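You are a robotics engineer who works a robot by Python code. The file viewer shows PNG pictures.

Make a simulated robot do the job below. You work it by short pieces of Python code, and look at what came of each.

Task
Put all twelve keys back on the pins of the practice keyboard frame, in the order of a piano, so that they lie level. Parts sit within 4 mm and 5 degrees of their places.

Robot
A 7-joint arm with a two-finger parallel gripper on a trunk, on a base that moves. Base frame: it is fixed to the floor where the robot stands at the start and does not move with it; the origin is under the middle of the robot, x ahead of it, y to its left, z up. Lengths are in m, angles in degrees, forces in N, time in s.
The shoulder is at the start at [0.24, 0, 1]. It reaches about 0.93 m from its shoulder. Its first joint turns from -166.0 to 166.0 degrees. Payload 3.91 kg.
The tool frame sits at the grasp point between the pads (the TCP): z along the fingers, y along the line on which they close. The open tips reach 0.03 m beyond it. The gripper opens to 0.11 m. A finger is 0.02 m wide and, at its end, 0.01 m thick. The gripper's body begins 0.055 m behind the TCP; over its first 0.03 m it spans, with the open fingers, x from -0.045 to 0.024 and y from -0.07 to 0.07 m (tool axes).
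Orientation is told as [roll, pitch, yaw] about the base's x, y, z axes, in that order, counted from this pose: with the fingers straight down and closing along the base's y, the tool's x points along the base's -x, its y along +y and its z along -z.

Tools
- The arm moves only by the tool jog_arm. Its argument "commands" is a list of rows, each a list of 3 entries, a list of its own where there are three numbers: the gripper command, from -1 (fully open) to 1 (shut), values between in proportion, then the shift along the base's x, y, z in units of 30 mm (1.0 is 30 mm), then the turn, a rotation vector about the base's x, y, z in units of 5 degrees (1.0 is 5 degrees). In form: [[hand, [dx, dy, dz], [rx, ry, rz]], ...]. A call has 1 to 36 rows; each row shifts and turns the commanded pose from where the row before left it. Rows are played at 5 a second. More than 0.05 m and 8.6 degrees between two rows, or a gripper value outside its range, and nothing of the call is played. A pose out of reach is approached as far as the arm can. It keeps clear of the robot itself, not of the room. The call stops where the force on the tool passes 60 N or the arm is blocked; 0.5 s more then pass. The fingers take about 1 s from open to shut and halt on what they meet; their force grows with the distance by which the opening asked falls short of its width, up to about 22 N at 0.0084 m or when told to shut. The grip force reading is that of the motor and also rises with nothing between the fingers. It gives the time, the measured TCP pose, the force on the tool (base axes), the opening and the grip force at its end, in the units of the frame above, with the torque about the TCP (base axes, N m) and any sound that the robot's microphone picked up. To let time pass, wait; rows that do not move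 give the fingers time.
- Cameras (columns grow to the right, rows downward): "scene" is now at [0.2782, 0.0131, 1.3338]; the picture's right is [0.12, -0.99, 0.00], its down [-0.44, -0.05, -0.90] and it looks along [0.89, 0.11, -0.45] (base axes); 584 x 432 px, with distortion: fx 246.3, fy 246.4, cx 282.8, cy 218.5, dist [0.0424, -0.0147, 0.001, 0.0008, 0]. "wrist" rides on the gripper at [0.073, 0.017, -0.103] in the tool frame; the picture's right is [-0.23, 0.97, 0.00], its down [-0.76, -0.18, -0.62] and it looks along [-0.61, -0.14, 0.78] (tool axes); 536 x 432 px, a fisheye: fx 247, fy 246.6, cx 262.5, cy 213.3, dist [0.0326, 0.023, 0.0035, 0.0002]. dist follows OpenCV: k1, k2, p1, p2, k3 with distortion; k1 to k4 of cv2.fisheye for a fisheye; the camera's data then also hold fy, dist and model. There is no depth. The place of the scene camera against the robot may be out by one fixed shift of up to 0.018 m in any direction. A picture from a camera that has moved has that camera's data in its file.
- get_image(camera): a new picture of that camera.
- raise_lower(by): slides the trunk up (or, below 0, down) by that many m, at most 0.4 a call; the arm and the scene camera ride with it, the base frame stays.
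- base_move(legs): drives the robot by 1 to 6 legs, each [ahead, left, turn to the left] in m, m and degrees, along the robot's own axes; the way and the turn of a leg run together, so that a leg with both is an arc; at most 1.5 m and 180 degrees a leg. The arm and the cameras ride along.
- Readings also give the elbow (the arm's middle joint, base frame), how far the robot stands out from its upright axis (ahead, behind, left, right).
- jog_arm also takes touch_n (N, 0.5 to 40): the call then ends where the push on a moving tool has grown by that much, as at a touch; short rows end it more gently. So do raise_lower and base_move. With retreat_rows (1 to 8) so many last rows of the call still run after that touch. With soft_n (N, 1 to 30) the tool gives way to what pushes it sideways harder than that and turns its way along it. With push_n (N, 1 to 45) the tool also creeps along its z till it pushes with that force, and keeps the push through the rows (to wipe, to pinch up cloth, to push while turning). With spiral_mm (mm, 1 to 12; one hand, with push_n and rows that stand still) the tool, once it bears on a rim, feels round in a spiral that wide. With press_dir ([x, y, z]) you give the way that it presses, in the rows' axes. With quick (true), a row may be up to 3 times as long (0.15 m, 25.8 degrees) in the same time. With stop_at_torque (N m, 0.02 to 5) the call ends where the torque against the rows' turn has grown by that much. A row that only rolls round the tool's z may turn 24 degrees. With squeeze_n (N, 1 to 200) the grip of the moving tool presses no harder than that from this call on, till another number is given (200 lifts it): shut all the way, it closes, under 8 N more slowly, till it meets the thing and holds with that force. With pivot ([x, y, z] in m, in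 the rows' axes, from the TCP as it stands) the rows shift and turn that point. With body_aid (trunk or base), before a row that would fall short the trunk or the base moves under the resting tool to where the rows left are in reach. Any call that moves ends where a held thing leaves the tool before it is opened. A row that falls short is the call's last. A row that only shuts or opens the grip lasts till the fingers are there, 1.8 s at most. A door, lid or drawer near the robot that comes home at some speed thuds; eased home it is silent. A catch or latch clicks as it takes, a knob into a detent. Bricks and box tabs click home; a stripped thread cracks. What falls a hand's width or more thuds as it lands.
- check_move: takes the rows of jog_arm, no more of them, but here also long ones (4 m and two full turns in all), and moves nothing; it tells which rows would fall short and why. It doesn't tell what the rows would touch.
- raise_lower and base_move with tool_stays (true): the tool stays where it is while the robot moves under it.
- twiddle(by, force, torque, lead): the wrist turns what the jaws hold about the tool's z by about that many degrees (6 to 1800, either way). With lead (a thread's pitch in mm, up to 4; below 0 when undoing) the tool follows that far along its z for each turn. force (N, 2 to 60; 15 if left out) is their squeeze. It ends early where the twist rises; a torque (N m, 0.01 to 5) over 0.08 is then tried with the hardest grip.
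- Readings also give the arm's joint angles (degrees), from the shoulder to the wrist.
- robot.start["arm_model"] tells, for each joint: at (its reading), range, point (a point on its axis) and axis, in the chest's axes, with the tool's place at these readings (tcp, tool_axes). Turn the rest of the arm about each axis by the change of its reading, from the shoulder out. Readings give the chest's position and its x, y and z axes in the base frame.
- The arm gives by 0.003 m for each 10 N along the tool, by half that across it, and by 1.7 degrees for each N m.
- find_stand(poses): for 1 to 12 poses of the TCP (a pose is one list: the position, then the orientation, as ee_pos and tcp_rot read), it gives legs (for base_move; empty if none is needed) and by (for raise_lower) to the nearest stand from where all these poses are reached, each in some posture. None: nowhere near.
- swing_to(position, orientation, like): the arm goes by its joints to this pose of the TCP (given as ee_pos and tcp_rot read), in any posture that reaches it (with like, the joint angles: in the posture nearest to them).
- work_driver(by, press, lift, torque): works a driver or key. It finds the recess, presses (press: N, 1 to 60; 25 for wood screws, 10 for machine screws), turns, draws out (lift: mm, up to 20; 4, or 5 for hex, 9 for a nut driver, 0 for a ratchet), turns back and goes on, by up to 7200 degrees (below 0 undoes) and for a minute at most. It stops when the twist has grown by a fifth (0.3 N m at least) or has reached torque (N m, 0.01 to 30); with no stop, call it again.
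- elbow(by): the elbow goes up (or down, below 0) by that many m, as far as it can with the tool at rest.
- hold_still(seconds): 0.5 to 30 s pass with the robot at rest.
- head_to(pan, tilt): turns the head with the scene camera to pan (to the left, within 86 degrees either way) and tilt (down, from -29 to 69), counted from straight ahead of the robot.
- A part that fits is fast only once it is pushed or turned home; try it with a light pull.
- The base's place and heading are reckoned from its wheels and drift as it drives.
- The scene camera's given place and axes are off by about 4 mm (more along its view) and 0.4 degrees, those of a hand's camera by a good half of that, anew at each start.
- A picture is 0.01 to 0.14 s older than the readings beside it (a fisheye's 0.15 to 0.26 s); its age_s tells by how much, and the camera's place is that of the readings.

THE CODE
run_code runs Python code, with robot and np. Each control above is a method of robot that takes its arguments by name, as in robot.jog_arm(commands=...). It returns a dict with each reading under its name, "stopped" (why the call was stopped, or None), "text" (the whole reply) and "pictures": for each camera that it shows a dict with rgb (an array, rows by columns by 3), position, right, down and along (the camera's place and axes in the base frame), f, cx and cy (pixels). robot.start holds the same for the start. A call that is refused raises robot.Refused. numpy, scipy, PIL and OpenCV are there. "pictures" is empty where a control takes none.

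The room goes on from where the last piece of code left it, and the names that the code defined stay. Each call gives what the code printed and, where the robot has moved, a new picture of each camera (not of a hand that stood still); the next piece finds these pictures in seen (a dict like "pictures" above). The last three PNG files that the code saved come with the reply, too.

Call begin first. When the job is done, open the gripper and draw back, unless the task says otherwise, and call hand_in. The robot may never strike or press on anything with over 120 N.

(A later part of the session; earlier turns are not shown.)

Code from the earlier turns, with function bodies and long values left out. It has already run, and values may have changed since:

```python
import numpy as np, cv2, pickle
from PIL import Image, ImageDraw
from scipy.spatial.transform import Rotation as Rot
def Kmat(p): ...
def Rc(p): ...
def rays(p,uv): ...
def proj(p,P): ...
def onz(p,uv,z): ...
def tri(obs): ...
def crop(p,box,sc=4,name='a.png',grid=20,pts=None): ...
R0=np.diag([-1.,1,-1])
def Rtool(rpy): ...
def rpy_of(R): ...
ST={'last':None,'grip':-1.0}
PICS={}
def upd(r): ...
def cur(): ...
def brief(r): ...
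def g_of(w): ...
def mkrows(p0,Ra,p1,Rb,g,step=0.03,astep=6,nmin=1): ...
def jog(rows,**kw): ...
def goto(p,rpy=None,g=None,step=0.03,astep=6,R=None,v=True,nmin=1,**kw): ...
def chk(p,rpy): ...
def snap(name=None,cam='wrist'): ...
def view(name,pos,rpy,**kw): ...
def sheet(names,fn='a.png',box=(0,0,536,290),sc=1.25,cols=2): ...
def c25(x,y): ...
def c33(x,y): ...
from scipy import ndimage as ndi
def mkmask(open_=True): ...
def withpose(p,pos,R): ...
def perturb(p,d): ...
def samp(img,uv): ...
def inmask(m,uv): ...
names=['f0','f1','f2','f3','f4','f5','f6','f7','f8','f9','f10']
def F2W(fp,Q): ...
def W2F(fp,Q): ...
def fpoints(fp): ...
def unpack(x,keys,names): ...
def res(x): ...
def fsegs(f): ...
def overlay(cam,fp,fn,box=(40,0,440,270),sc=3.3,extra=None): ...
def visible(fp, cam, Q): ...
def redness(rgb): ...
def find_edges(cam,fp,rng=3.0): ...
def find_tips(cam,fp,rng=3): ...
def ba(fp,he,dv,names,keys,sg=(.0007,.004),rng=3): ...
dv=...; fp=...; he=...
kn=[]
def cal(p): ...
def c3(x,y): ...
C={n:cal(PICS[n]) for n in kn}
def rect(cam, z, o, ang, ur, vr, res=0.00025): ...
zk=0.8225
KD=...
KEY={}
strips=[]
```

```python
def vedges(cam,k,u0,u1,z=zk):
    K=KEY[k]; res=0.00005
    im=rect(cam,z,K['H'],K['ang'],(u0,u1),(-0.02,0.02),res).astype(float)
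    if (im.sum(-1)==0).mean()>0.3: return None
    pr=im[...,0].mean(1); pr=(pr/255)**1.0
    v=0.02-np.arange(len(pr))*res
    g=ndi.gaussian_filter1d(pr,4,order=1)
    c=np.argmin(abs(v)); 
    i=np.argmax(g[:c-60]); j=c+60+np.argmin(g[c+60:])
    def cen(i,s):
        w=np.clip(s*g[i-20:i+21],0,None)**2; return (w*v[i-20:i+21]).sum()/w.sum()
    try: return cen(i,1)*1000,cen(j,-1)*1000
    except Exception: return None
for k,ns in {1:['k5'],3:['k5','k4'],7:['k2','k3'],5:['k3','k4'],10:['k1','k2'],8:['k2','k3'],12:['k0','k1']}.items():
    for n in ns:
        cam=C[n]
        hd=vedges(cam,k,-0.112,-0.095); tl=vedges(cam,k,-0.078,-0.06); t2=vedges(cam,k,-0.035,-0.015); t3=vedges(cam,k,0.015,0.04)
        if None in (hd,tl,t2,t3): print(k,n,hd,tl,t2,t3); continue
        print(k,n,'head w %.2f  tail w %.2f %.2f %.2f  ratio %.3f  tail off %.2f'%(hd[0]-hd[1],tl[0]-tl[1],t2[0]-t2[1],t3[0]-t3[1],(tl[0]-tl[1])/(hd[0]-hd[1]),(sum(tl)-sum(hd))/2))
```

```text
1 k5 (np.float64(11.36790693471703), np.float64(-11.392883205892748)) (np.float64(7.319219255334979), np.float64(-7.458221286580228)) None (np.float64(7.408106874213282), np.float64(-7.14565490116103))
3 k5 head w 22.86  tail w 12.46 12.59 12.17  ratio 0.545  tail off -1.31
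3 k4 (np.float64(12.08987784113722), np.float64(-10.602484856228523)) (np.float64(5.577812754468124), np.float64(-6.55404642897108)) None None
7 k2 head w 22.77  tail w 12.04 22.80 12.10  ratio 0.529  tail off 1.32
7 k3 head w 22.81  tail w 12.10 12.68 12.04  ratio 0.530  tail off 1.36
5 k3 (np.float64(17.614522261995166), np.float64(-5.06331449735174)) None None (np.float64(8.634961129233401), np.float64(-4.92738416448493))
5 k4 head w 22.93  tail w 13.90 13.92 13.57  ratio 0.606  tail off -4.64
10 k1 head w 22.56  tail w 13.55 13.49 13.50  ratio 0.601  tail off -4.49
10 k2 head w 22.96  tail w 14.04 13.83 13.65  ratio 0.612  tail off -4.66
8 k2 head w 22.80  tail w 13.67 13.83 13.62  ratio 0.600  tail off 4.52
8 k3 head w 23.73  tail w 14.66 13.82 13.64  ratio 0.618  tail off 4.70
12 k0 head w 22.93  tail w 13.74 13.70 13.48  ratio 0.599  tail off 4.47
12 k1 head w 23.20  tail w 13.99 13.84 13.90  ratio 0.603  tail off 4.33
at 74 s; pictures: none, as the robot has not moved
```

```python
# camera in tool frame per picture
rel=[]
for n in names+kn:
    p=PICS[n]; t,R=p['ee']; rel.append(np.r_[R.T@(p['position']-t),Rot.from_matrix(R.T@Rc(p)).as_rotvec()])
rel=np.array(rel); print(rel.mean(0),rel.std(0))
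CT0=withpose(PICS['f0'],rel.mean(0)[:3],Rot.from_rotvec(rel.mean(0)[3:]).as_matrix())
CT=perturb(CT0,he); print(CT['position'])
def camT(p,ct=None):
    q=dict(ct or CT); q['rgb']=p['rgb']; return q
r=goto([0.97,0.14,0.92],[0,0,12])
ims=[]
for i,w in enumerate([0.11,0.06,0.025,0.013,0.0]):
    ST['grip']=g_of(w); r=upd(robot.jog_arm(commands=[[ST['grip'],[0,0,0],[0,0,0]]]*3)); r=upd(robot.hold_still(seconds=0.6))
    p=snap('g%d'%i); ww=r['gripper_width']; print(w,ww,r['finger_force'],r['ee_pos'],r['tcp_rot'])
    pts=proj(CT,[[sx*0.01,sy*(ww/2+t),0.03] for sx in(-1,1) for sy in(-1,1) for t in(0,0.01)])
    if i in(0,1): ims.append(crop(p,(140,120,400,230),5,None,pts=pts))
    else: ims.append(crop(p,(220,130,330,270),4,None,pts=pts))
Image.fromarray(np.vstack([np.array(i) for i in ims[:2]])).save('a.png');Image.fromarray(np.hstack([np.array(i) for i in ims[2:]])).save('b.png')
```

```text
[ 0.0734  0.0172 -0.1022 -0.478  -0.6035  1.7234] [0.0012 0.0007 0.0007 0.0019 0.0019 0.001 ]
[ 0.0701  0.019  -0.099 ]
t 74.3 pos [0.9695, 0.1383, 0.9215] rot [0.1, 0.2, 12.3] F [0.3, 0.4, -0.3] M [-0.01, 0.02, -0.02] w 0.11 ff 0.1 | stop: None
    q [32.7, 106.1, -75.4, 129.0, 111.8, -90.7, 86.2] elb [0.9897, -0.2235, 1.1107] chest [0.5826, -0.0632, 0.9996] []
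0.11 0.11 0.0 [0.969, 0.1385, 0.9213] [0.0, 0.1, 12.2]
0.06 0.0602 0.0 [0.969, 0.1385, 0.9213] [0.0, 0.1, 12.2]
0.025 0.0251 0.0 [0.969, 0.1385, 0.9213] [0.0, 0.1, 12.2]
0.013 0.013 0.1 [0.969, 0.1385, 0.9213] [0.0, 0.1, 12.2]
0.0 0.0 16.7 [0.969, 0.1385, 0.9213] [0.0, 0.1, 12.2]
at 83 s; pictures: scene, wrist, a.png, b.png
```

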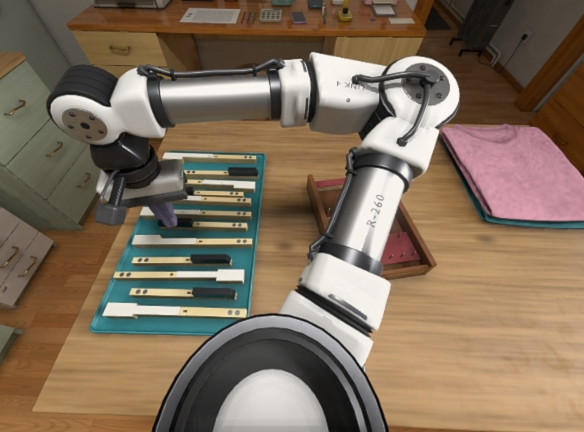

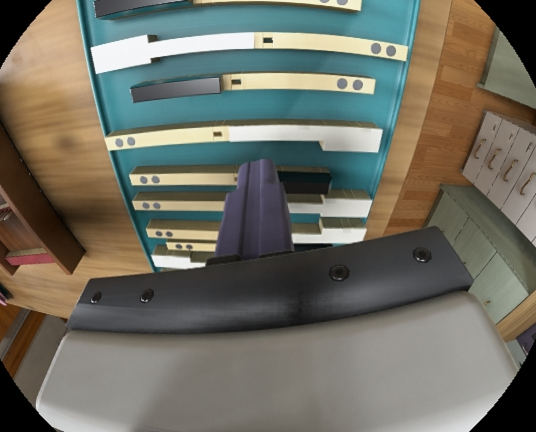

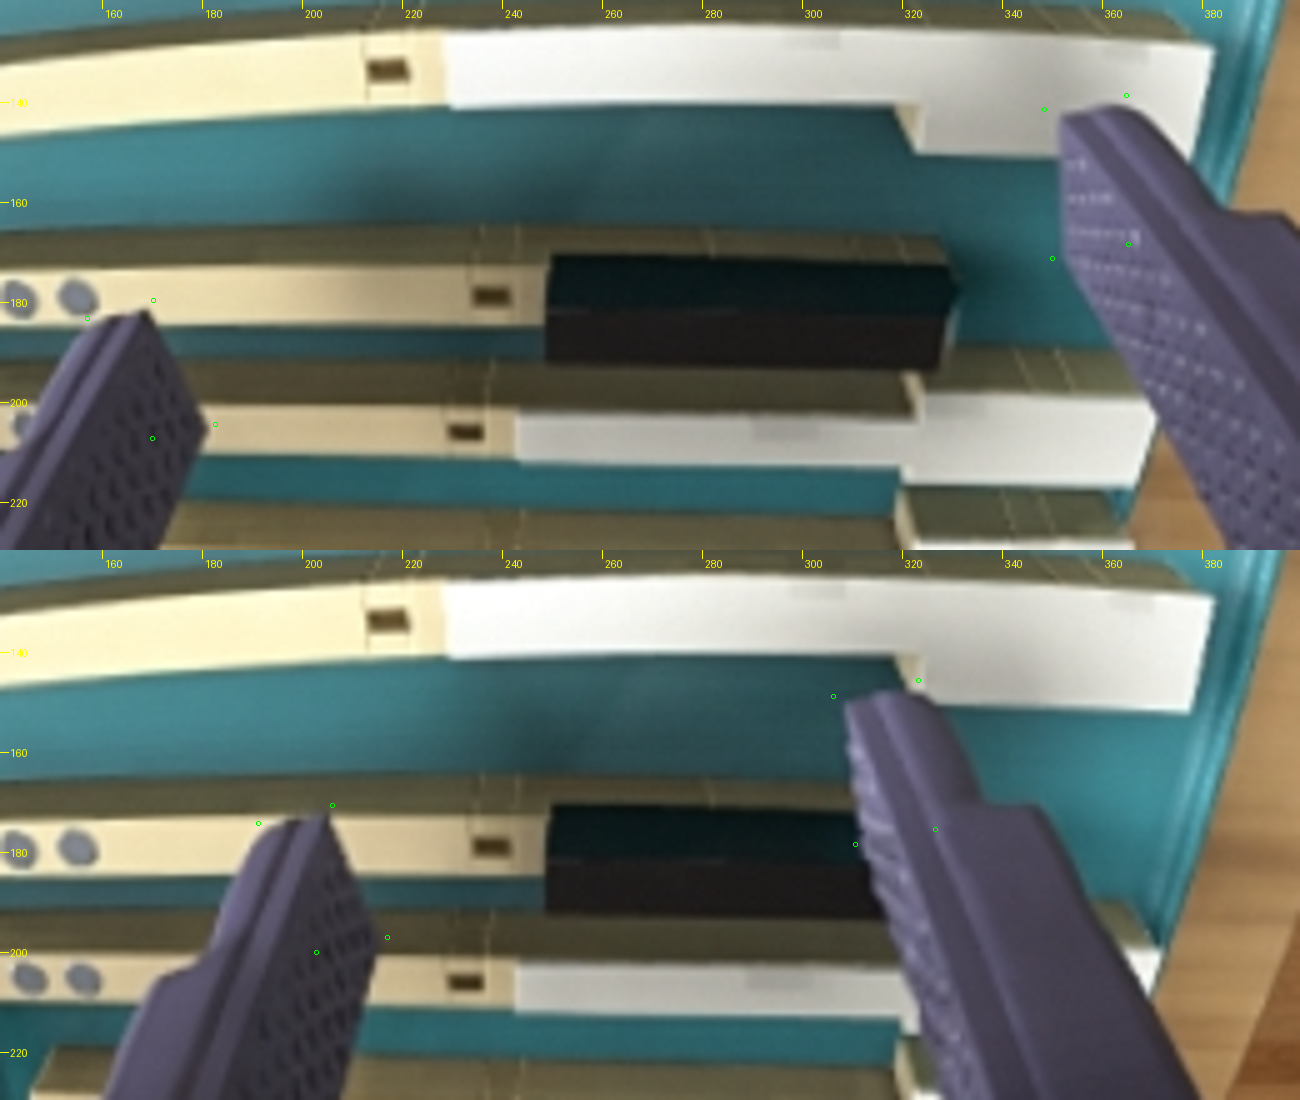

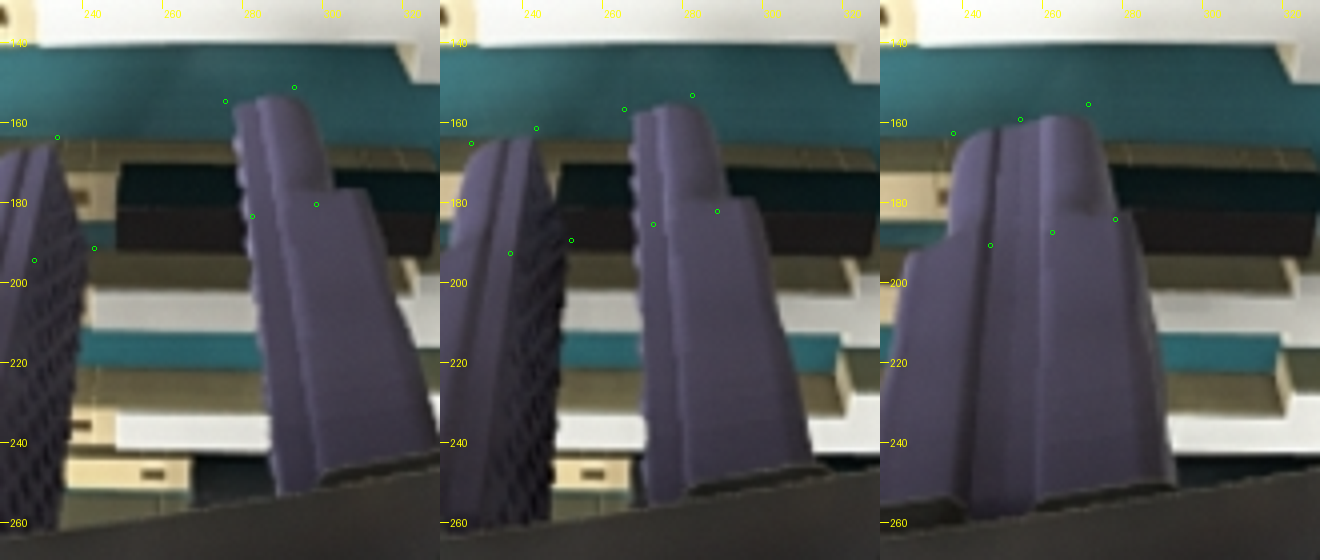

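```python
def tool_from_cam(cam,ct=None):
    ct=ct or CT
    R=Rc(cam)@Rc(ct).T; t=cam['position']-R@ct['position']; return t,R
for n in names:
    t1,R1=tool_from_cam(perturb(PICS[n],he+dv[n])); t2,R2=tool_from_cam(perturb(PICS[n],he)); t3,R3=PICS[n]['ee']
    print(n,'fit-cam',(t1-t2)*1000,Rot.from_matrix(R1@R2.T).as_rotvec(degrees=True).round(2),' fit-ee',(t1-t3)*1000,Rot.from_matrix(R1@R3.T).as_rotvec(degrees=True).round(2))
print((rel-rel.mean(0))*1000)
for i in range(5): print(PICS['g%d'%i]['position'],PICS['g%d'%i]['along'])
```

```text
f0 fit-cam [0.4287 0.5198 0.2823] [ 0.07  0.06 -0.01]  fit-ee [0.368  0.8705 0.7068] [ 0.08  0.01 -0.01]
f1 fit-cam [-0.2876  0.6224 -0.183 ] [0.12 0.11 0.09]  fit-ee [-0.3878  1.217  -0.0271] [0.03 0.   0.01]
f2 fit-cam [1.0005 0.5309 0.6578] [ 0.2  -0.18  0.03]  fit-ee [-0.4978 -0.6148 -0.793 ] [ 0.01 -0.05 -0.11]
f3 fit-cam [-0.4729 -0.2137  0.3402] [ 0.1  -0.19  0.  ]  fit-ee [0.415  0.0609 0.7403] [ 0.21 -0.13  0.07]
f4 fit-cam [0.3179 0.0818 0.2769] [ 0.1  -0.3  -0.03]  fit-ee [ 0.1243  1.0673 -0.1545] [ 0.1  -0.46 -0.06]
f5 fit-cam [ 0.2772  0.5112 -0.2459] [-0.04 -0.08 -0.01]  fit-ee [-0.1805  2.1181 -1.5963] [-0.04 -0.07 -0.05]
f6 fit-cam [ 0.559   0.2212 -0.4501] [ 0.28 -0.14 -0.11]  fit-ee [0.126  1.2355 0.1297] [ 0.16 -0.24 -0.01]
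f7 fit-cam [-0.6713 -0.1838 -0.5992] [ 0.27 -0.11 -0.01]  fit-ee [-0.7698  0.5077  0.2547] [ 0.12 -0.22 -0.04]
f8 fit-cam [-0.4544  0.4286  0.1747] [0.17 0.19 0.01]  fit-ee [-0.8478  0.3895 -0.7184] [ 0.11  0.1  -0.07]
f9 fit-cam [-0.1382 -0.6831 -0.1336] [ 0.04 -0.02 -0.14]  fit-ee [1.6905 0.2683 0.8527] [ 0.16 -0.09 -0.07]
f10 fit-cam [0.8913 0.2998 0.1465] [ 0.14 -0.16  0.07]  fit-ee [-0.1271  0.2142 -0.3771] [ 0.14 -0.1   0.06]
[[ 0.0957  0.3534 -0.3524 -0.8401 -0.6819 -0.2724]
 [ 0.1426  0.8981 -0.0046  0.1859 -3.2017  0.4259]
 [ 1.3469 -0.3857  1.2805  5.1446 -1.179   1.7539]
 [-0.6157 -0.8717 -0.3677 -2.5601  1.456  -0.5288]
 [-1.0725  0.332   0.4377  2.5905 -2.0427 -0.5228]
 [-1.2926 -1.0055  1.3631  0.0246 -0.2618  0.7493]
 [-0.4053 -1.4187 -0.7133 -0.7425  3.4115 -0.5746]
 [ 0.7831  0.6476 -0.6078 -2.0287 -3.2443 -0.3346]
 [ 0.1335 -0.4525  0.9577 -1.8597 -0.0829  1.6435]
 [-2.0464  0.3696  0.0094 -2.8694  0.8888  0.235 ]
 [ 1.0217  0.097  -0.0307  0.9638  0.866   0.4569]
 [ 0.7707  0.7333 -0.425   1.3207 -0.4625 -0.7127]
 [ 0.9172  0.7916  0.4046 -0.7782 -1.4264 -2.3973]
 [-1.2254  0.112  -0.6699 -0.4274  2.7785  1.0749]
 [-0.9877  0.0505 -0.7301  0.6115  0.159  -1.4778]
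 [-0.3502  0.3002 -0.0289  0.9236 -0.2284  0.0199]
 [ 2.7845 -0.5512 -0.5226  0.3408  3.2517  0.4615]]
[0.8932 0.1409 1.0227] [ 0.6224 -0.0098 -0.7827]
[0.8932 0.1409 1.0227] [ 0.6223 -0.0098 -0.7827]
[0.8932 0.1409 1.0227] [ 0.6223 -0.0098 -0.7827]
[0.8932 0.1409 1.0227] [ 0.6223 -0.0098 -0.7827]
[0.8932 0.1409 1.0227] [ 0.6223 -0.0098 -0.7827]
at 83 s; pictures: none, as the robot has not moved
```

```python
CL=withpose(CT,R0@CT['position'],R0@Rc(CT))   # camera in level tool frame (x fwd,y left,z up)
def camL(p):
    q=dict(CL); q['rgb']=p['rgb']; return q
def subpk(g,i):
    if i<=0 or i>=len(g)-1: return i
    d=g[i-1]-2*g[i]+g[i+1]
    return i+(0.5*(g[i-1]-g[i+1])/d if d!=0 else 0)
def fit_key(cam,H,ang,z,w,stations,it=3,rng=0.004,verbose=False):
    H=np.array(H,float)[:2].copy(); res=0.0001
    for _ in range(it):
        # hole
        im=rect(cam,z,H,ang,(-0.0035-rng-.003,0.0035+rng+.003),(-0.002-rng-.002,0.002+rng+.002),res).astype(np.float32)[...,0]
        T_=np.ones((70,100),np.float32); T_[15:55,15:85]=0
        m=cv2.matchTemplate(im,T_,cv2.TM_CCOEFF_NORMED); i,j=np.unravel_index(m.argmax(),m.shape); sc=m.max()
        du=-0.0035-rng-.003+(subpk(m[i],j)+49.5)*res; dvv=0.002+rng+.002-(subpk(m[:,j],i)+34.5)*res
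        a=np.radians(ang); e=np.array([np.cos(a),np.sin(a)]); n=np.array([-e[1],e[0]])
        H=H+e*du+n*dvv
        U=[];V=[];Wd=[]
        for u in stations:
            im=rect(cam,z,H,ang,(u-.003,u+.003),(-0.014,0.014),res).astype(float)
            if (im.sum(-1)==0).mean()>0.02: continue
            pr=im[...,:2].mean((1,2)); v=0.014-np.arange(len(pr))*res; g=ndi.gaussian_filter1d(pr,2.5,order=1)
            sh=int(round(w/res)); s_=g[:-sh]-g[sh:]; c=v[:-sh]-w/2; s_[abs(c)>rng]=-1e9; i=np.argmax(s_)
            i1=i-7+np.argmax(g[i-7:i+8]); i2=i+sh-7+np.argmin(g[i+sh-7:i+sh+8])
            v1=0.014-subpk(g,i1)*res; v2=0.014-subpk(g,i2)*res
            if g[i1]>0.8 and g[i2]<-0.8: U.append(u);V.append((v1+v2)/2);Wd.append(v1-v2)
        if len(U)>=2:
            k,b=np.polyfit(U,V,1); ang=ang+np.degrees(k)
        else: k,b=0,0
        rng=0.002
    Hc=H+n*b
    if verbose: print('  stations',np.array(U)*1000,'V',(np.array(V)*1000).round(2),'W',(np.array(Wd)*1000).round(2))
    return dict(H=H,Hc=Hc,ang=ang,score=sc,w=np.mean(Wd) if Wd else 0,n=len(U))
KW={1:0.0146,3:0.0122,7:0.0122,5:0.0136,8:0.0136,10:0.0136,12:0.0136,2:0.0124,4:0.0124,6:0.0124,9:0.0124,11:0.0124}
for k,(n,h,l,t) in KD.items():
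    st=[0.015,0.03,0.045,0.06,0.07]+([-0.03,-0.05,-0.07] if t=='W' else [])
    f=fit_key(C[n],KEY[k]['H'],KEY[k]['ang'],zk,KW[k],st); print(k,f['H'],f['Hc'],round(f['ang'],2),round(f['score'],2),round(f['w']*1000,2),f['n'])
    KEY[k]['H']=np.r_[f['Hc'],zk]; KEY[k]['ang']=f['ang']
UG=0.024
def grasp_xy(k,ug=UG):
    a=np.radians(KEY[k]['ang']); return KEY[k]['H'][:2]+ug*np.array([np.cos(a),np.sin(a)])
for k in KEY:
    print(k,chk([*grasp_xy(k),0.86],[0,0,KEY[k]['ang']])[:150])
```

```text
1 [0.8225 0.1049] [0.8225 0.1049] -92.26 0.94 14.51 3
2 [0.8553 0.1044] [0.8553 0.1044] 87.75 0.91 12.43 5
3 [0.8919 0.1468] [0.892  0.1468] 89.59 0.93 12.24 8
4 [0.9236 0.1228] [0.9236 0.1228] 89.83 0.93 12.42 5
5 [0.9663 0.1045] [0.9665 0.1045] -90.29 0.93 13.68 8
6 [1.0129 0.1194] [1.013  0.1194] -92.31 0.91 12.52 5
7 [1.0434 0.1113] [1.0434 0.1113] -92.14 0.93 12.07 8
8 [1.0848 0.1147] [1.0849 0.1147] -92.9 0.91 13.65 8
9 [1.1048 0.1346] [1.1047 0.1346] -92.33 0.93 12.46 5
10 [1.1384 0.1387] [1.1384 0.1387] 86.96 0.92 13.46 8
11 [1.1713 0.0778] [1.1712 0.0778] 88.79 0.89 12.26 5
12 [1.2339 0.1106] [1.234  0.1106] -92.55 0.93 13.56 8
1 would fall short: row 6, 7, 8, 9 (row 6: joint 4 at its end (1 is at the shoulder); short by 0.01 m and 5.0 degrees; the last pose is in reach with th
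2 would fall short: row 7 (row 7: joint 4 at its end (1 is at the shoulder); short by 0.006 m and 3.0 degrees; the last pose is in reach with the trunk 
3 every row is in reach
4 every row is in reach
5 would fall short: row 9 (row 9: joint 2, 7 at its end (1 is at the shoulder); short by 0.004 m and 6.0 degrees; another posture of the arm reaches the
6 every row is in reach
7 every row is in reach
8 every row is in reach
9 every row is in reach
10 every row is in reach
11 every row is in reach
12 every row is in reach
at 83 s; pictures: scene, wrist
```

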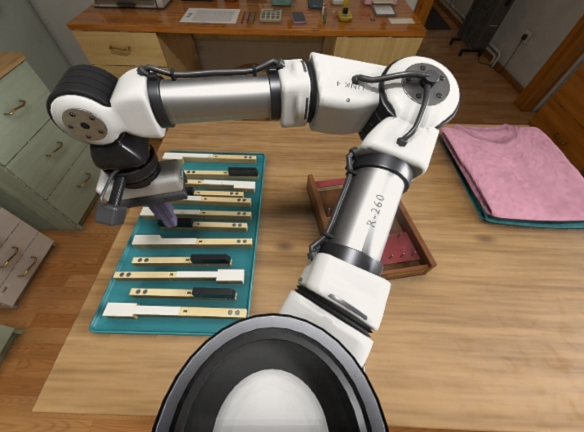

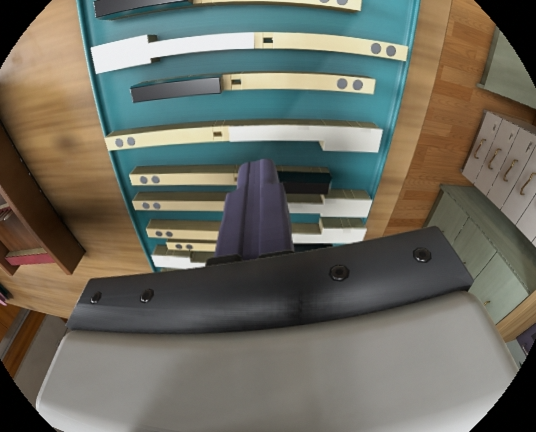

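```python
def rel_move(d=(0,0,0),rv=(0,0,0),g=None,step=0.03,astep=6,nmin=1,v=False,**kw):
    if g is None: g=ST['grip']
    ST['grip']=g
    d=np.array(d,float); rv=np.array(rv,float)
    n=max(nmin,int(np.ceil(max(np.linalg.norm(d)/step,np.linalg.norm(rv)/astep))))
    r=jog([[g,list(map(float,d/n/0.03)),list(map(float,rv/n/5))]]*n,**kw)
    if v or r['stopped']: brief(r)
    return r
def rest(t=0.5): return upd(robot.hold_still(seconds=t))
k=3
r=goto([*grasp_xy(k),0.89],[0,0,KEY[k]['ang']]); rest(); r=goto([*grasp_xy(k),0.862],[0,0,KEY[k]['ang']]); r=rest(); brief(r)
p=snap('t0'); tc,Rt=tool_from_cam(cal(p)); print(tc,rpy_of(Rt))
r=rel_move((0,0,-0.014),step=0.0007,touch_n=2.0,v=True); print(r['text'])
r=rest(1.0); brief(r); p=snap('t1'); tc,Rt=tool_from_cam(cal(p)); print(tc,rpy_of(Rt))
crop(p,(150,0,400,270),4)
```

```text
t 86.2 pos [0.8923, 0.1725, 0.8874] rot [-0.2, 0.0, 89.5] F [-0.3, 0.2, -0.8] M [-0.03, 0.01, -0.02] w 0.0 ff 16.6 | stop: None
    q [21.0, 97.3, -74.7, 137.1, 106.0, -94.8, 28.2] elb [1.0267, -0.1632, 1.0518] chest [0.5839, -0.0653, 0.9978] []
t 87.3 pos [0.8913, 0.171, 0.8644] rot [0.4, -0.1, 89.8] F [0.0, 0.0, 0.7] M [0.04, -0.03, 0.0] w 0.0 ff 16.5 | stop: None
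    q [21.5, 95.1, -78.5, 138.2, 102.4, -93.5, 27.7] elb [1.0306, -0.1639, 1.0372] chest [0.5839, -0.0654, 0.9979] []
t 87.8 pos [0.8913, 0.1711, 0.8647] rot [0.4, -0.1, 89.8] F [0.0, 0.4, 0.5] M [0.0, -0.01, -0.01] w 0.0 ff 16.6 | stop: None
    q [21.5, 95.2, -78.4, 138.2, 102.4, -93.5, 27.7] elb [1.0294, -0.1638, 1.0407] chest [0.584, -0.0654, 0.9978] []
[0.8919 0.1725 0.8644] [ 0.4304 -0.049  89.8773]
t 91.8 pos [0.8907, 0.1705, 0.8519] rot [0.4, -0.1, 89.8] F [0.1, 0.3, 0.1] M [0.01, 0.04, 0.0] w 0.0 ff 16.7 | stop: stopped in row 18: the force on the tool changed by as much as was asked; the commanded pose now lies on the row's line, as far along as the tool got
    q [21.4, 94.3, -80.3, 138.6, 100.4, -92.8, 27.9] elb [1.0275, -0.1617, 1.0316] chest [0.584, -0.0654, 0.9978] []
time_s: 91.8
ee_pos: [0.8907, 0.1705, 0.8519]
tcp_rot: [0.4, -0.1, 89.8]
contact_force: [0.1, 0.3, 0.1]
moment: [0.01, 0.04, 0.0]
gripper_width: 0.0
finger_force: 16.7
joint angles: [21.4, 94.3, -80.3, 138.6, 100.4, -92.8, 27.9]
elbow: [1.0275, -0.1617, 1.0316]
joints allow a turn about the tool's z of: [150.0, -200.0]
trunk travel left (down, up): [-0.513, 0.169]
robot x, y, heading: [0.4428, -0.0593, -0.4]
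stands out: [0.655, 0.34, 0.34, 0.34]
chest position: [0.584, -0.0654, 0.9978]
chest axes: [[1.0, -0.0017, 0.0], [0.0017, 1.0, 0.0], [0.0, 0.0, 1.0]]
head pan, tilt: [-0.1, 55.0]
stopped in row 18: the force on the tool changed by as much as was asked; the commanded pose now lies on the row's line, as far along as the tool got
t 92.8 pos [0.8907, 0.1705, 0.8519] rot [0.4, -0.1, 89.8] F [-0.6, -0.1, 0.9] M [0.01, -0.02, 0.02] w 0.0 ff 16.4 | stop: None
    q [21.4, 94.3, -80.3, 138.6, 100.4, -92.8, 27.9] elb [1.0275, -0.1617, 1.0316] chest [0.584, -0.0654, 0.9978] []
[0.8913 0.171  0.8529] [ 0.4104 -0.0176 89.8525]
at 93 s; pictures: scene, wrist, a.png
```

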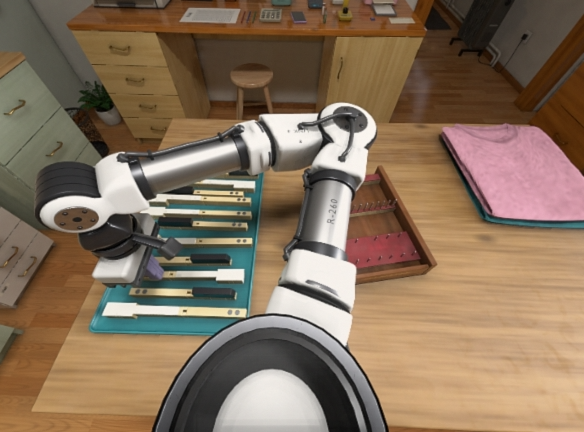

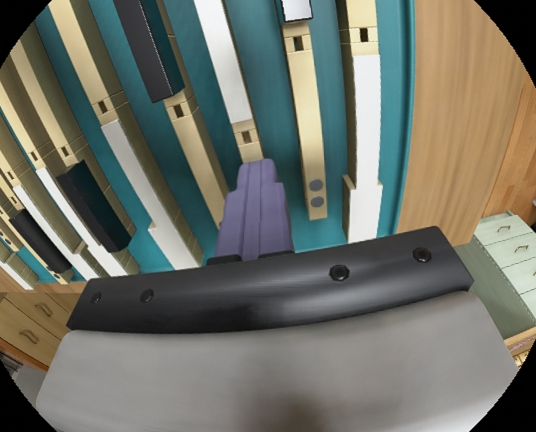

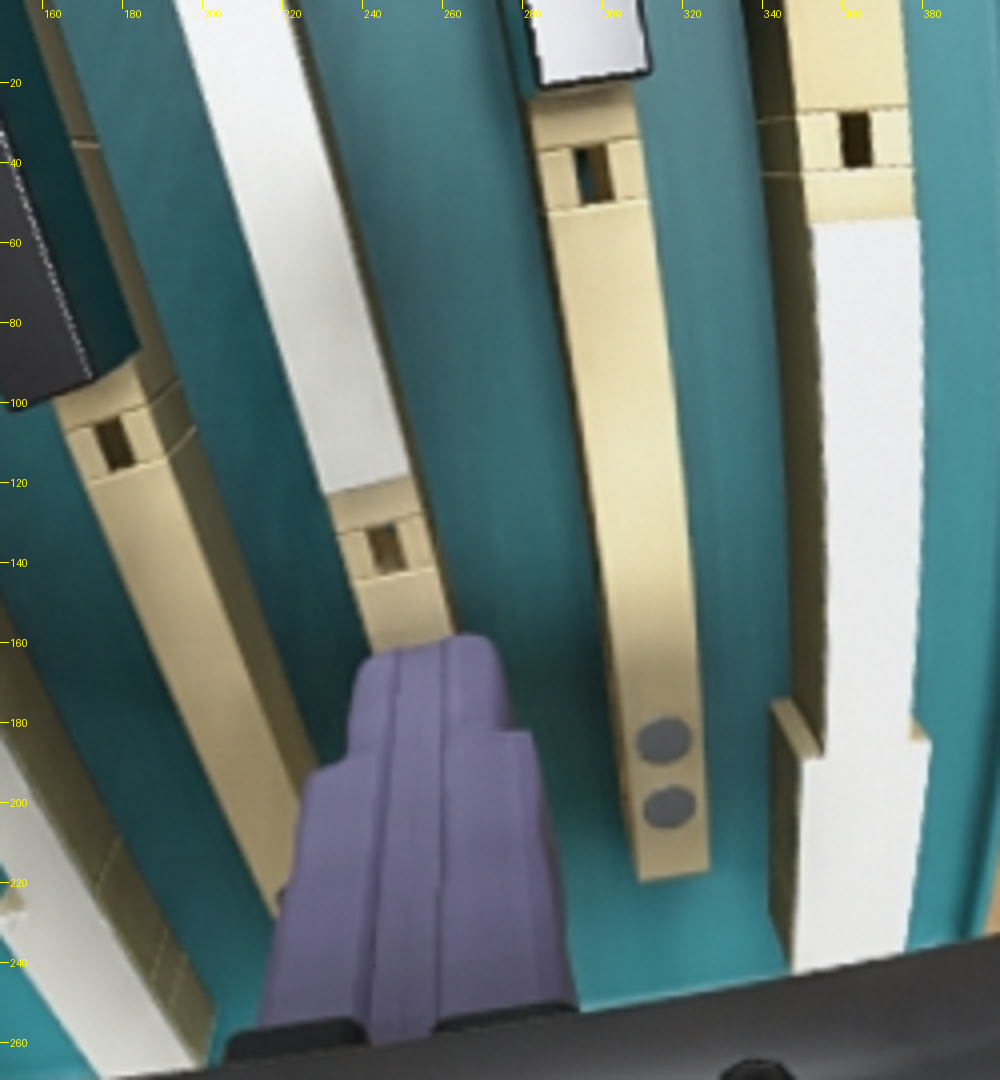

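```python
STN_W=[-0.06,-0.05,-0.04,-0.03,-0.02,0.007]
f=fit_key(camL(p),(-UG,0),0,-0.030,KW[3],STN_W,verbose=True); print(f)
def tcp_est(p):
    tc,Rt=tool_from_cam(cal(p)); te,Re=p['ee']
    return 0.65*tc+0.35*te,Rot.from_matrix(np.array([Rt,Re])).mean().as_matrix()
def cam_est(p):
    t,R=tcp_est(p); return withpose(p,t+R@CT['position'],R@Rc(CT))
def align_pick(k,ug=UG,n=3,dz=None,tol=0.0005,st=None):
    st=st or (STN_W if KEY[k]['t']=='W' else [-0.007,0.007,0.011])
    for i in range(n):
        rest(0.4); p=snap('last'); t,R=tcp_est(p); rpy=rpy_of(R)
        f=fit_key(cam_est(p),KEY[k]['H'],KEY[k]['ang'],zk,KW[k],st)
        ang=f['ang'] if KEY[k]['t']=='W' else KEY[k]['ang']
        a=np.radians(ang); tgt=f['Hc']+ug*np.array([np.cos(a),np.sin(a)])
        d=np.r_[tgt-t[:2],0 if dz is None else dz-t[2]]
        rv=Rot.from_matrix(Rtool([0,0,ang])@R.T).as_rotvec(degrees=True)
        print('align',k,'d',(d*1000).round(2),'rv',rv.round(2),'score',round(f['score'],2),'w',round(f['w']*1000,2),'z',round(t[2],4))
        if f['score']<0.7: raise RuntimeError('key not found')
        KEY[k]['H']=np.r_[f['Hc'],zk]
        if np.abs(d).max()<tol and np.abs(rv).max()<0.35: break
        rel_move(d,rv,nmin=2)
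    return p,t
rel_move((0,0,0.012),nmin=2); rel_move(g=g_of(KW[3]+0.007),nmin=3)
p,t=align_pick(3,dz=0.862)
r=rel_move((0,0,zk+0.03-0.008-t[2]),step=0.003,touch_n=3,v=True)
rest(); p=snap('last'); print(tcp_est(p)[0]); crop(p,(150,0,400,270),4)
```

```text
stations [-60. -50. -40. -30. -20.   7.] V [ 0.01  0.   -0.02 -0.08 -0.05  0.03] W [12.11 12.14 12.15 12.11 12.19 12.08]
{'H': array([-0.0247, -0.0011]), 'Hc': array([-0.0247, -0.0011]), 'ang': np.float64(-0.33782991955908775), 'score': np.float32(0.90859467), 'w': np.float64(0.012130010896360918), 'n': 6}
Traceback (most recent call last):
  File "code30", line 25, in <module>
    p,t=align_pick(3,dz=0.862)
        ~~~~~~~~~~^^^^^^^^^^^^
  File "code30", line 12, in align_pick
    rest(0.4); p=snap('last'); t,R=tcp_est(p); rpy=rpy_of(R)
    ~~~~^^^^^
  File "code29", line 10, in rest
    def rest(t=0.5): return upd(robot.hold_still(seconds=t))
                                ~~~~~~~~~~~~~~~~^^^^^^^^^^^
Refused: 0.4 is not a number from 0.5 to 30
at 95 s; pictures: scene, wrist
```

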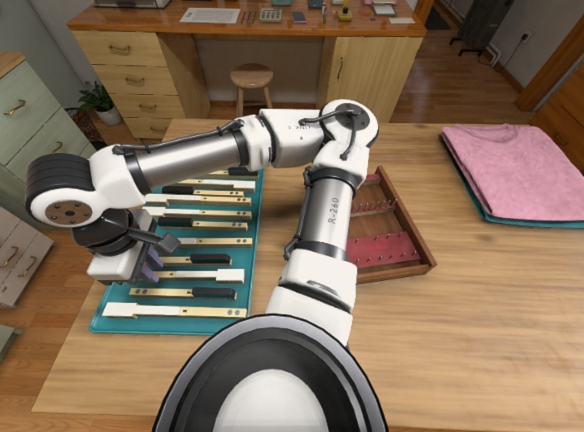

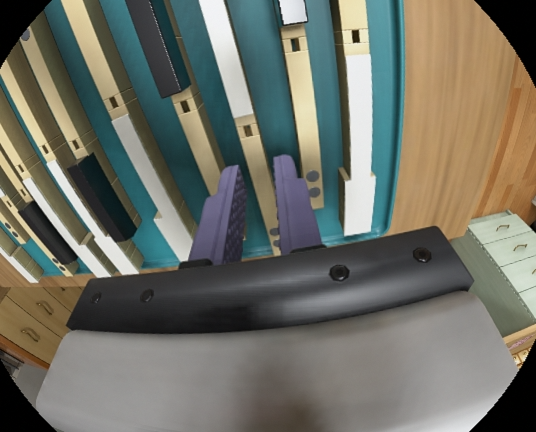

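```python
def rest(t=0.5): return upd(robot.hold_still(seconds=max(t,0.5)))
p,t=align_pick(3,dz=0.862)
r=rel_move((0,0,zk+0.03-0.008-t[2]),step=0.003,touch_n=3,v=True)
rest(); p=snap('last'); t,R=tcp_est(p); print(t,rpy_of(R)); crop(p,(150,0,400,270),4)
print(fit_key(camL(p),(-UG,0),0,-0.022,KW[3],STN_W,verbose=True))
```

```text
align 3 d [ 0.96 -0.18 -2.07] rv [-0.18 -0.36 -0.38] score 0.92 w 12.11 z 0.8641
align 3 d [ 0.17 -0.28 -0.23] rv [-0.1   0.09  0.06] score 0.92 w 12.11 z 0.8622
t 98.3 pos [0.8915, 0.1707, 0.8441] rot [-0.3, -0.1, 89.3] F [-0.3, 0.7, 0.5] M [-0.01, 0.0, 0.0] w 0.0189 ff 0.0 | stop: None
    q [21.4, 93.8, -81.6, 139.1, 98.6, -92.6, 28.7] elb [1.031, -0.1605, 1.0274] chest [0.584, -0.0653, 0.9978] []
[0.8919 0.1711 0.8439] [-0.1051 -0.0844 89.3392]
  stations [-60. -50. -40. -30. -20.   7.] V [ 0.   -0.02 -0.06 -0.09 -0.13  0.03] W [12.16 12.13 12.16 12.13 12.21 12.11]
{'H': array([-0.0243, -0.0004]), 'Hc': array([-0.0243, -0.0004]), 'ang': np.float64(0.1603938648373384), 'score': np.float32(0.91480047), 'w': np.float64(0.012149018828287327), 'n': 6}
at 99 s; pictures: scene, wrist, a.png
```

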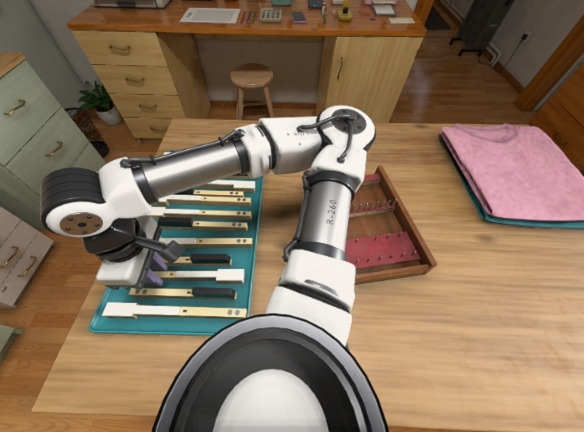

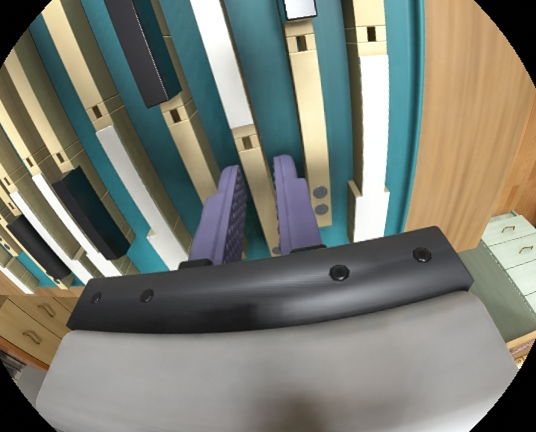

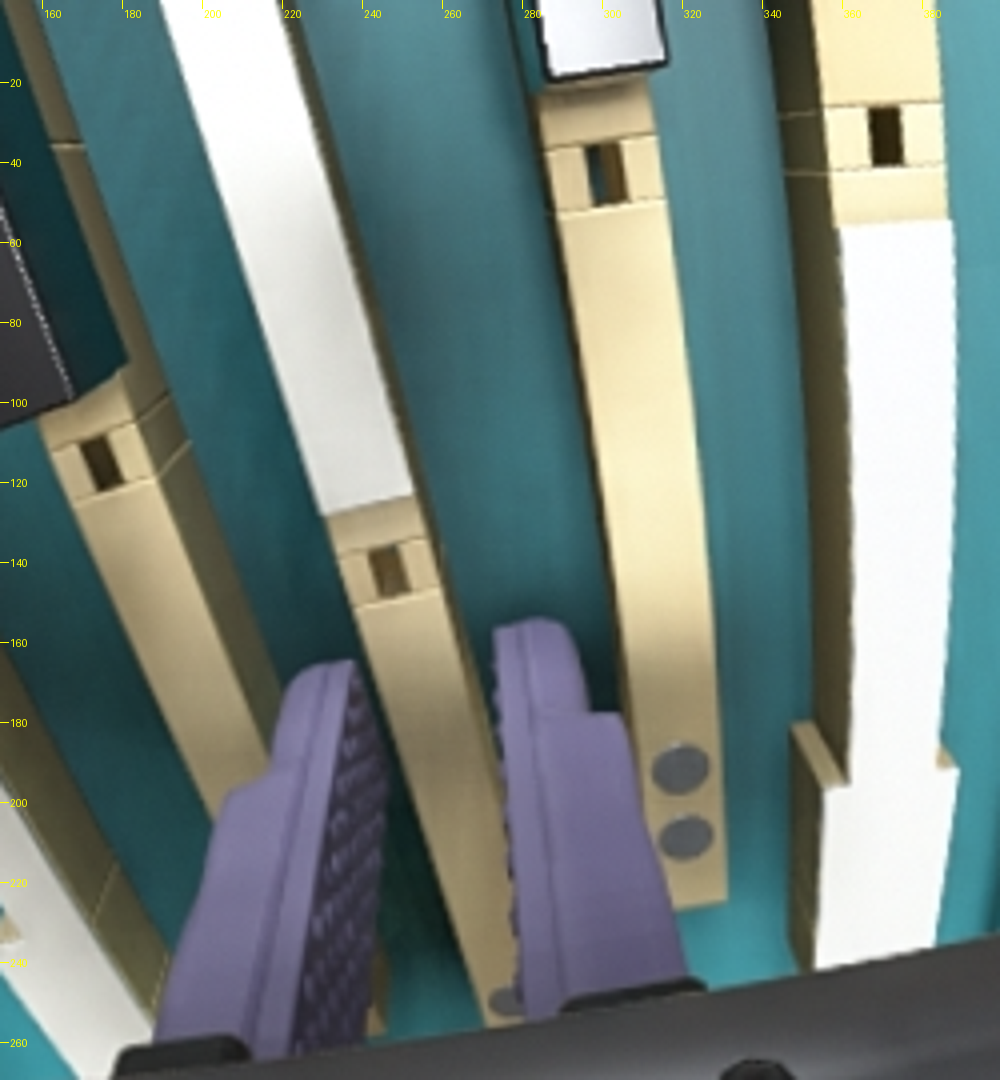

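```python
zin=zk-t[2]; print('zin',zin)
r=rel_move(g=1.0,nmin=3,v=True); r=rest(); brief(r)
p=snap('h0'); print(fit_key(camL(p),(-UG,0),0,zin,KW[3],STN_W,verbose=True))
r=rel_move((0,0,0.02),step=0.005,v=True); r=rest()
p=snap('h1'); print(fit_key(camL(p),(-UG,0),0,zin,KW[3],STN_W,verbose=True))
r=rel_move((0,0,0.07),step=0.015,v=True); r=rest(1); brief(r)
p=snap('h2'); print(fit_key(camL(p),(-UG,0),0,zin,KW[3],STN_W,verbose=True))
crop(p,(150,0,400,270),4)
```

```text
zin -0.021370805877229282
t 99.9 pos [0.8917, 0.1708, 0.8441] rot [-0.1, 0.2, 89.3] F [0.6, 0.1, 0.0] M [-0.06, -0.02, -0.01] w 0.0112 ff 21.8 | stop: None
    q [21.2, 93.9, -81.7, 138.9, 98.8, -92.8, 28.8] elb [1.0323, -0.1603, 1.0267] chest [0.584, -0.0654, 0.9978] []
t 100.4 pos [0.8917, 0.1708, 0.8441] rot [-0.1, 0.2, 89.3] F [0.1, 0.5, -1.4] M [-0.06, 0.02, 0.02] w 0.0112 ff 21.8 | stop: None
    q [21.2, 93.8, -81.7, 138.9, 98.8, -92.8, 28.8] elb [1.0323, -0.1603, 1.0267] chest [0.584, -0.0654, 0.9978] []
  stations [-60. -50. -40. -30. -20.   7.] V [ 0.06  0.02  0.   -0.05 -0.05  0.07] W [12.11 12.05 12.08 12.03 12.15 12.03]
{'H': array([-0.0248,  0.0003]), 'Hc': array([-0.0248,  0.0003]), 'ang': np.float64(0.10422768699298088), 'score': np.float32(0.9215078), 'w': np.float64(0.012074839923524745), 'n': 6}
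t 101.5 pos [0.8926, 0.171, 0.8639] rot [-0.2, 0.1, 89.3] F [0.0, 0.1, -0.9] M [-0.02, 0.02, -0.01] w 0.0112 ff 22.6 | stop: None
    q [21.1, 94.9, -78.3, 138.3, 102.0, -94.2, 28.7] elb [1.0305, -0.1614, 1.0368] chest [0.584, -0.0654, 0.9978] []
  stations [-60. -50. -40. -30. -20.   7.] V [ 0.06  0.01 -0.02 -0.04 -0.02  0.05] W [12.11 12.05 12.06 12.05 12.21 12.02]
{'H': array([-0.0248,  0.0003]), 'Hc': array([-0.0248,  0.0003]), 'ang': np.float64(0.07743660268544998), 'score': np.float32(0.9229079), 'w': np.float64(0.01208304644188985), 'n': 6}
t 103.4 pos [0.8932, 0.171, 0.9352] rot [-0.2, 0.1, 89.3] F [-0.4, 0.1, -1.1] M [0.03, 0.01, 0.02] w 0.0112 ff 22.4 | stop: None
    q [20.6, 100.0, -67.2, 134.1, 113.2, -99.0, 27.9] elb [1.0229, -0.1579, 1.0725] chest [0.5828, -0.0647, 0.996] []
t 104.4 pos [0.8932, 0.171, 0.9347] rot [-0.1, 0.1, 89.3] F [0.5, -0.2, -0.8] M [0.01, 0.0, -0.01] w 0.0112 ff 21.6 | stop: None
    q [20.6, 100.0, -67.3, 134.1, 113.1, -98.9, 27.9] elb [1.0229, -0.1579, 1.0725] chest [0.5828, -0.0647, 0.996] []
  stations [-60. -50. -40. -30. -20.   7.] V [0.19 0.11 0.17 0.23 0.17 0.15] W [12.09 12.05 12.17 12.04 12.   11.66]
{'H': array([-0.0248,  0.0004]), 'Hc': array([-0.0248,  0.0006]), 'ang': np.float64(0.273073908319423), 'score': np.float32(0.92761534), 'w': np.float64(0.012001382163262247), 'n': 6}
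at 104 s; pictures: scene, wrist, a.png
```

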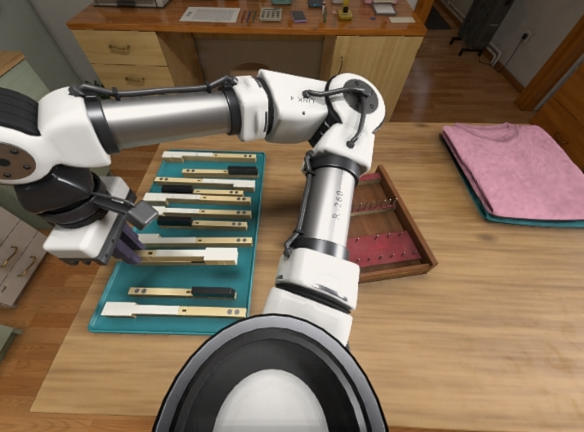

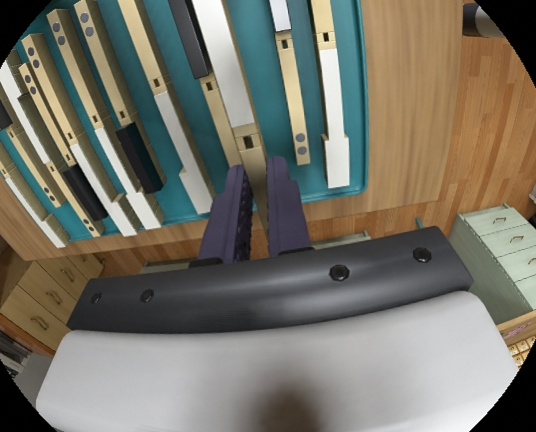

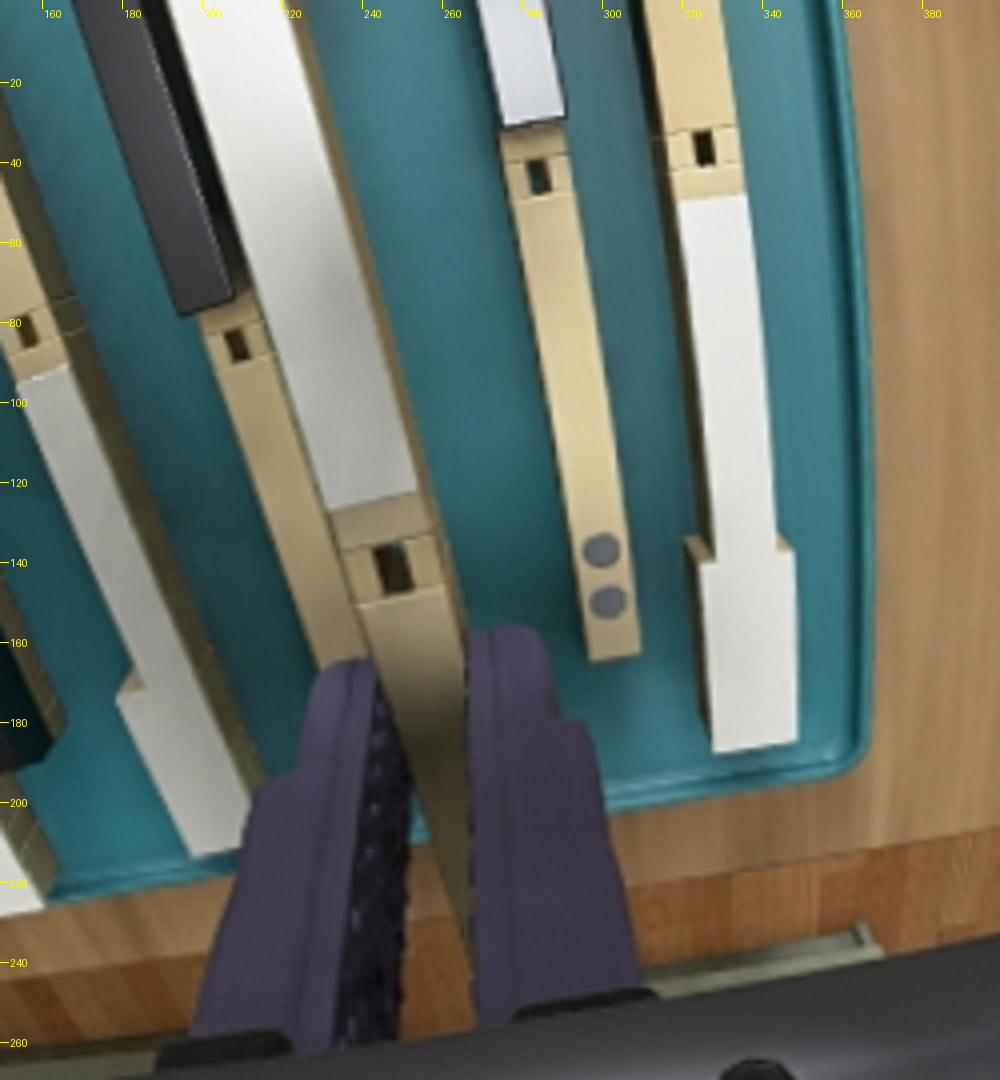

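```python
VP=np.array([fpoints(fp)['pin%d'%i][1] for i in range(12)])
HAND=dict(k=3,H=np.array([-0.0248,0.0003]),ang=0.1,z=zin)
def slot_tcp(i,zb):  # zb: key bottom height
    w=F2W(fp,[-HAND['H'][0],VP[i]-HAND['H'][1],zb+0.020-HAND['z']])[0]; return w
tg=slot_tcp(9,0.893); print(tg,chk(tg,[0,0,fp['yaw']]))
r=goto(tg,[0,0,fp['yaw']],step=0.025,astep=5); rest()
r=goto(slot_tcp(9,0.874),[0,0,fp['yaw']],step=0.01); rest()
p=snap('i0'); print(fit_key(camL(p),(-UG,0),0,zin,KW[3],STN_W,verbose=True))
overlay(cam_est(p),fp,'a.png')
```

```text
[ 1.0675 -0.292   0.9344] every row is in reach
t 108.8 pos [1.0656, -0.2921, 0.9323] rot [-0.1, 0.4, 8.9] F [-1.0, -0.3, 0.0] M [-0.01, 0.0, 0.0] w 0.0112 ff 22.1 | stop: None
    q [87.5, 101.3, -76.5, 110.7, 105.5, -98.6, 16.8] elb [0.7316, -0.4147, 1.0787] chest [0.5835, -0.0638, 0.9988] []
t 110.2 pos [1.0668, -0.2922, 0.9172] rot [0.1, -0.1, 8.7] F [0.7, 0.9, -1.2] M [-0.03, 0.01, -0.02] w 0.0112 ff 22.0 | stop: None
    q [87.8, 100.4, -78.1, 111.5, 104.2, -96.8, 16.9] elb [0.7326, -0.4158, 1.0682] chest [0.5828, -0.0646, 0.9977] []
  stations [-60. -50. -40. -30. -20.   7.] V [-0.04 -0.12 -0.16 -0.15 -0.14 -0.06] W [12.22 12.11 12.09 12.12 12.25 12.02]
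{'H': array([-0.0246,  0.0003]), 'Hc': array([-0.0246,  0.0002]), 'ang': np.float64(-0.04921030639900186), 'score': np.float32(0.9355952), 'w': np.float64(0.012135510250512545), 'n': 6}
at 111 s; pictures: scene, wrist, a.png
```

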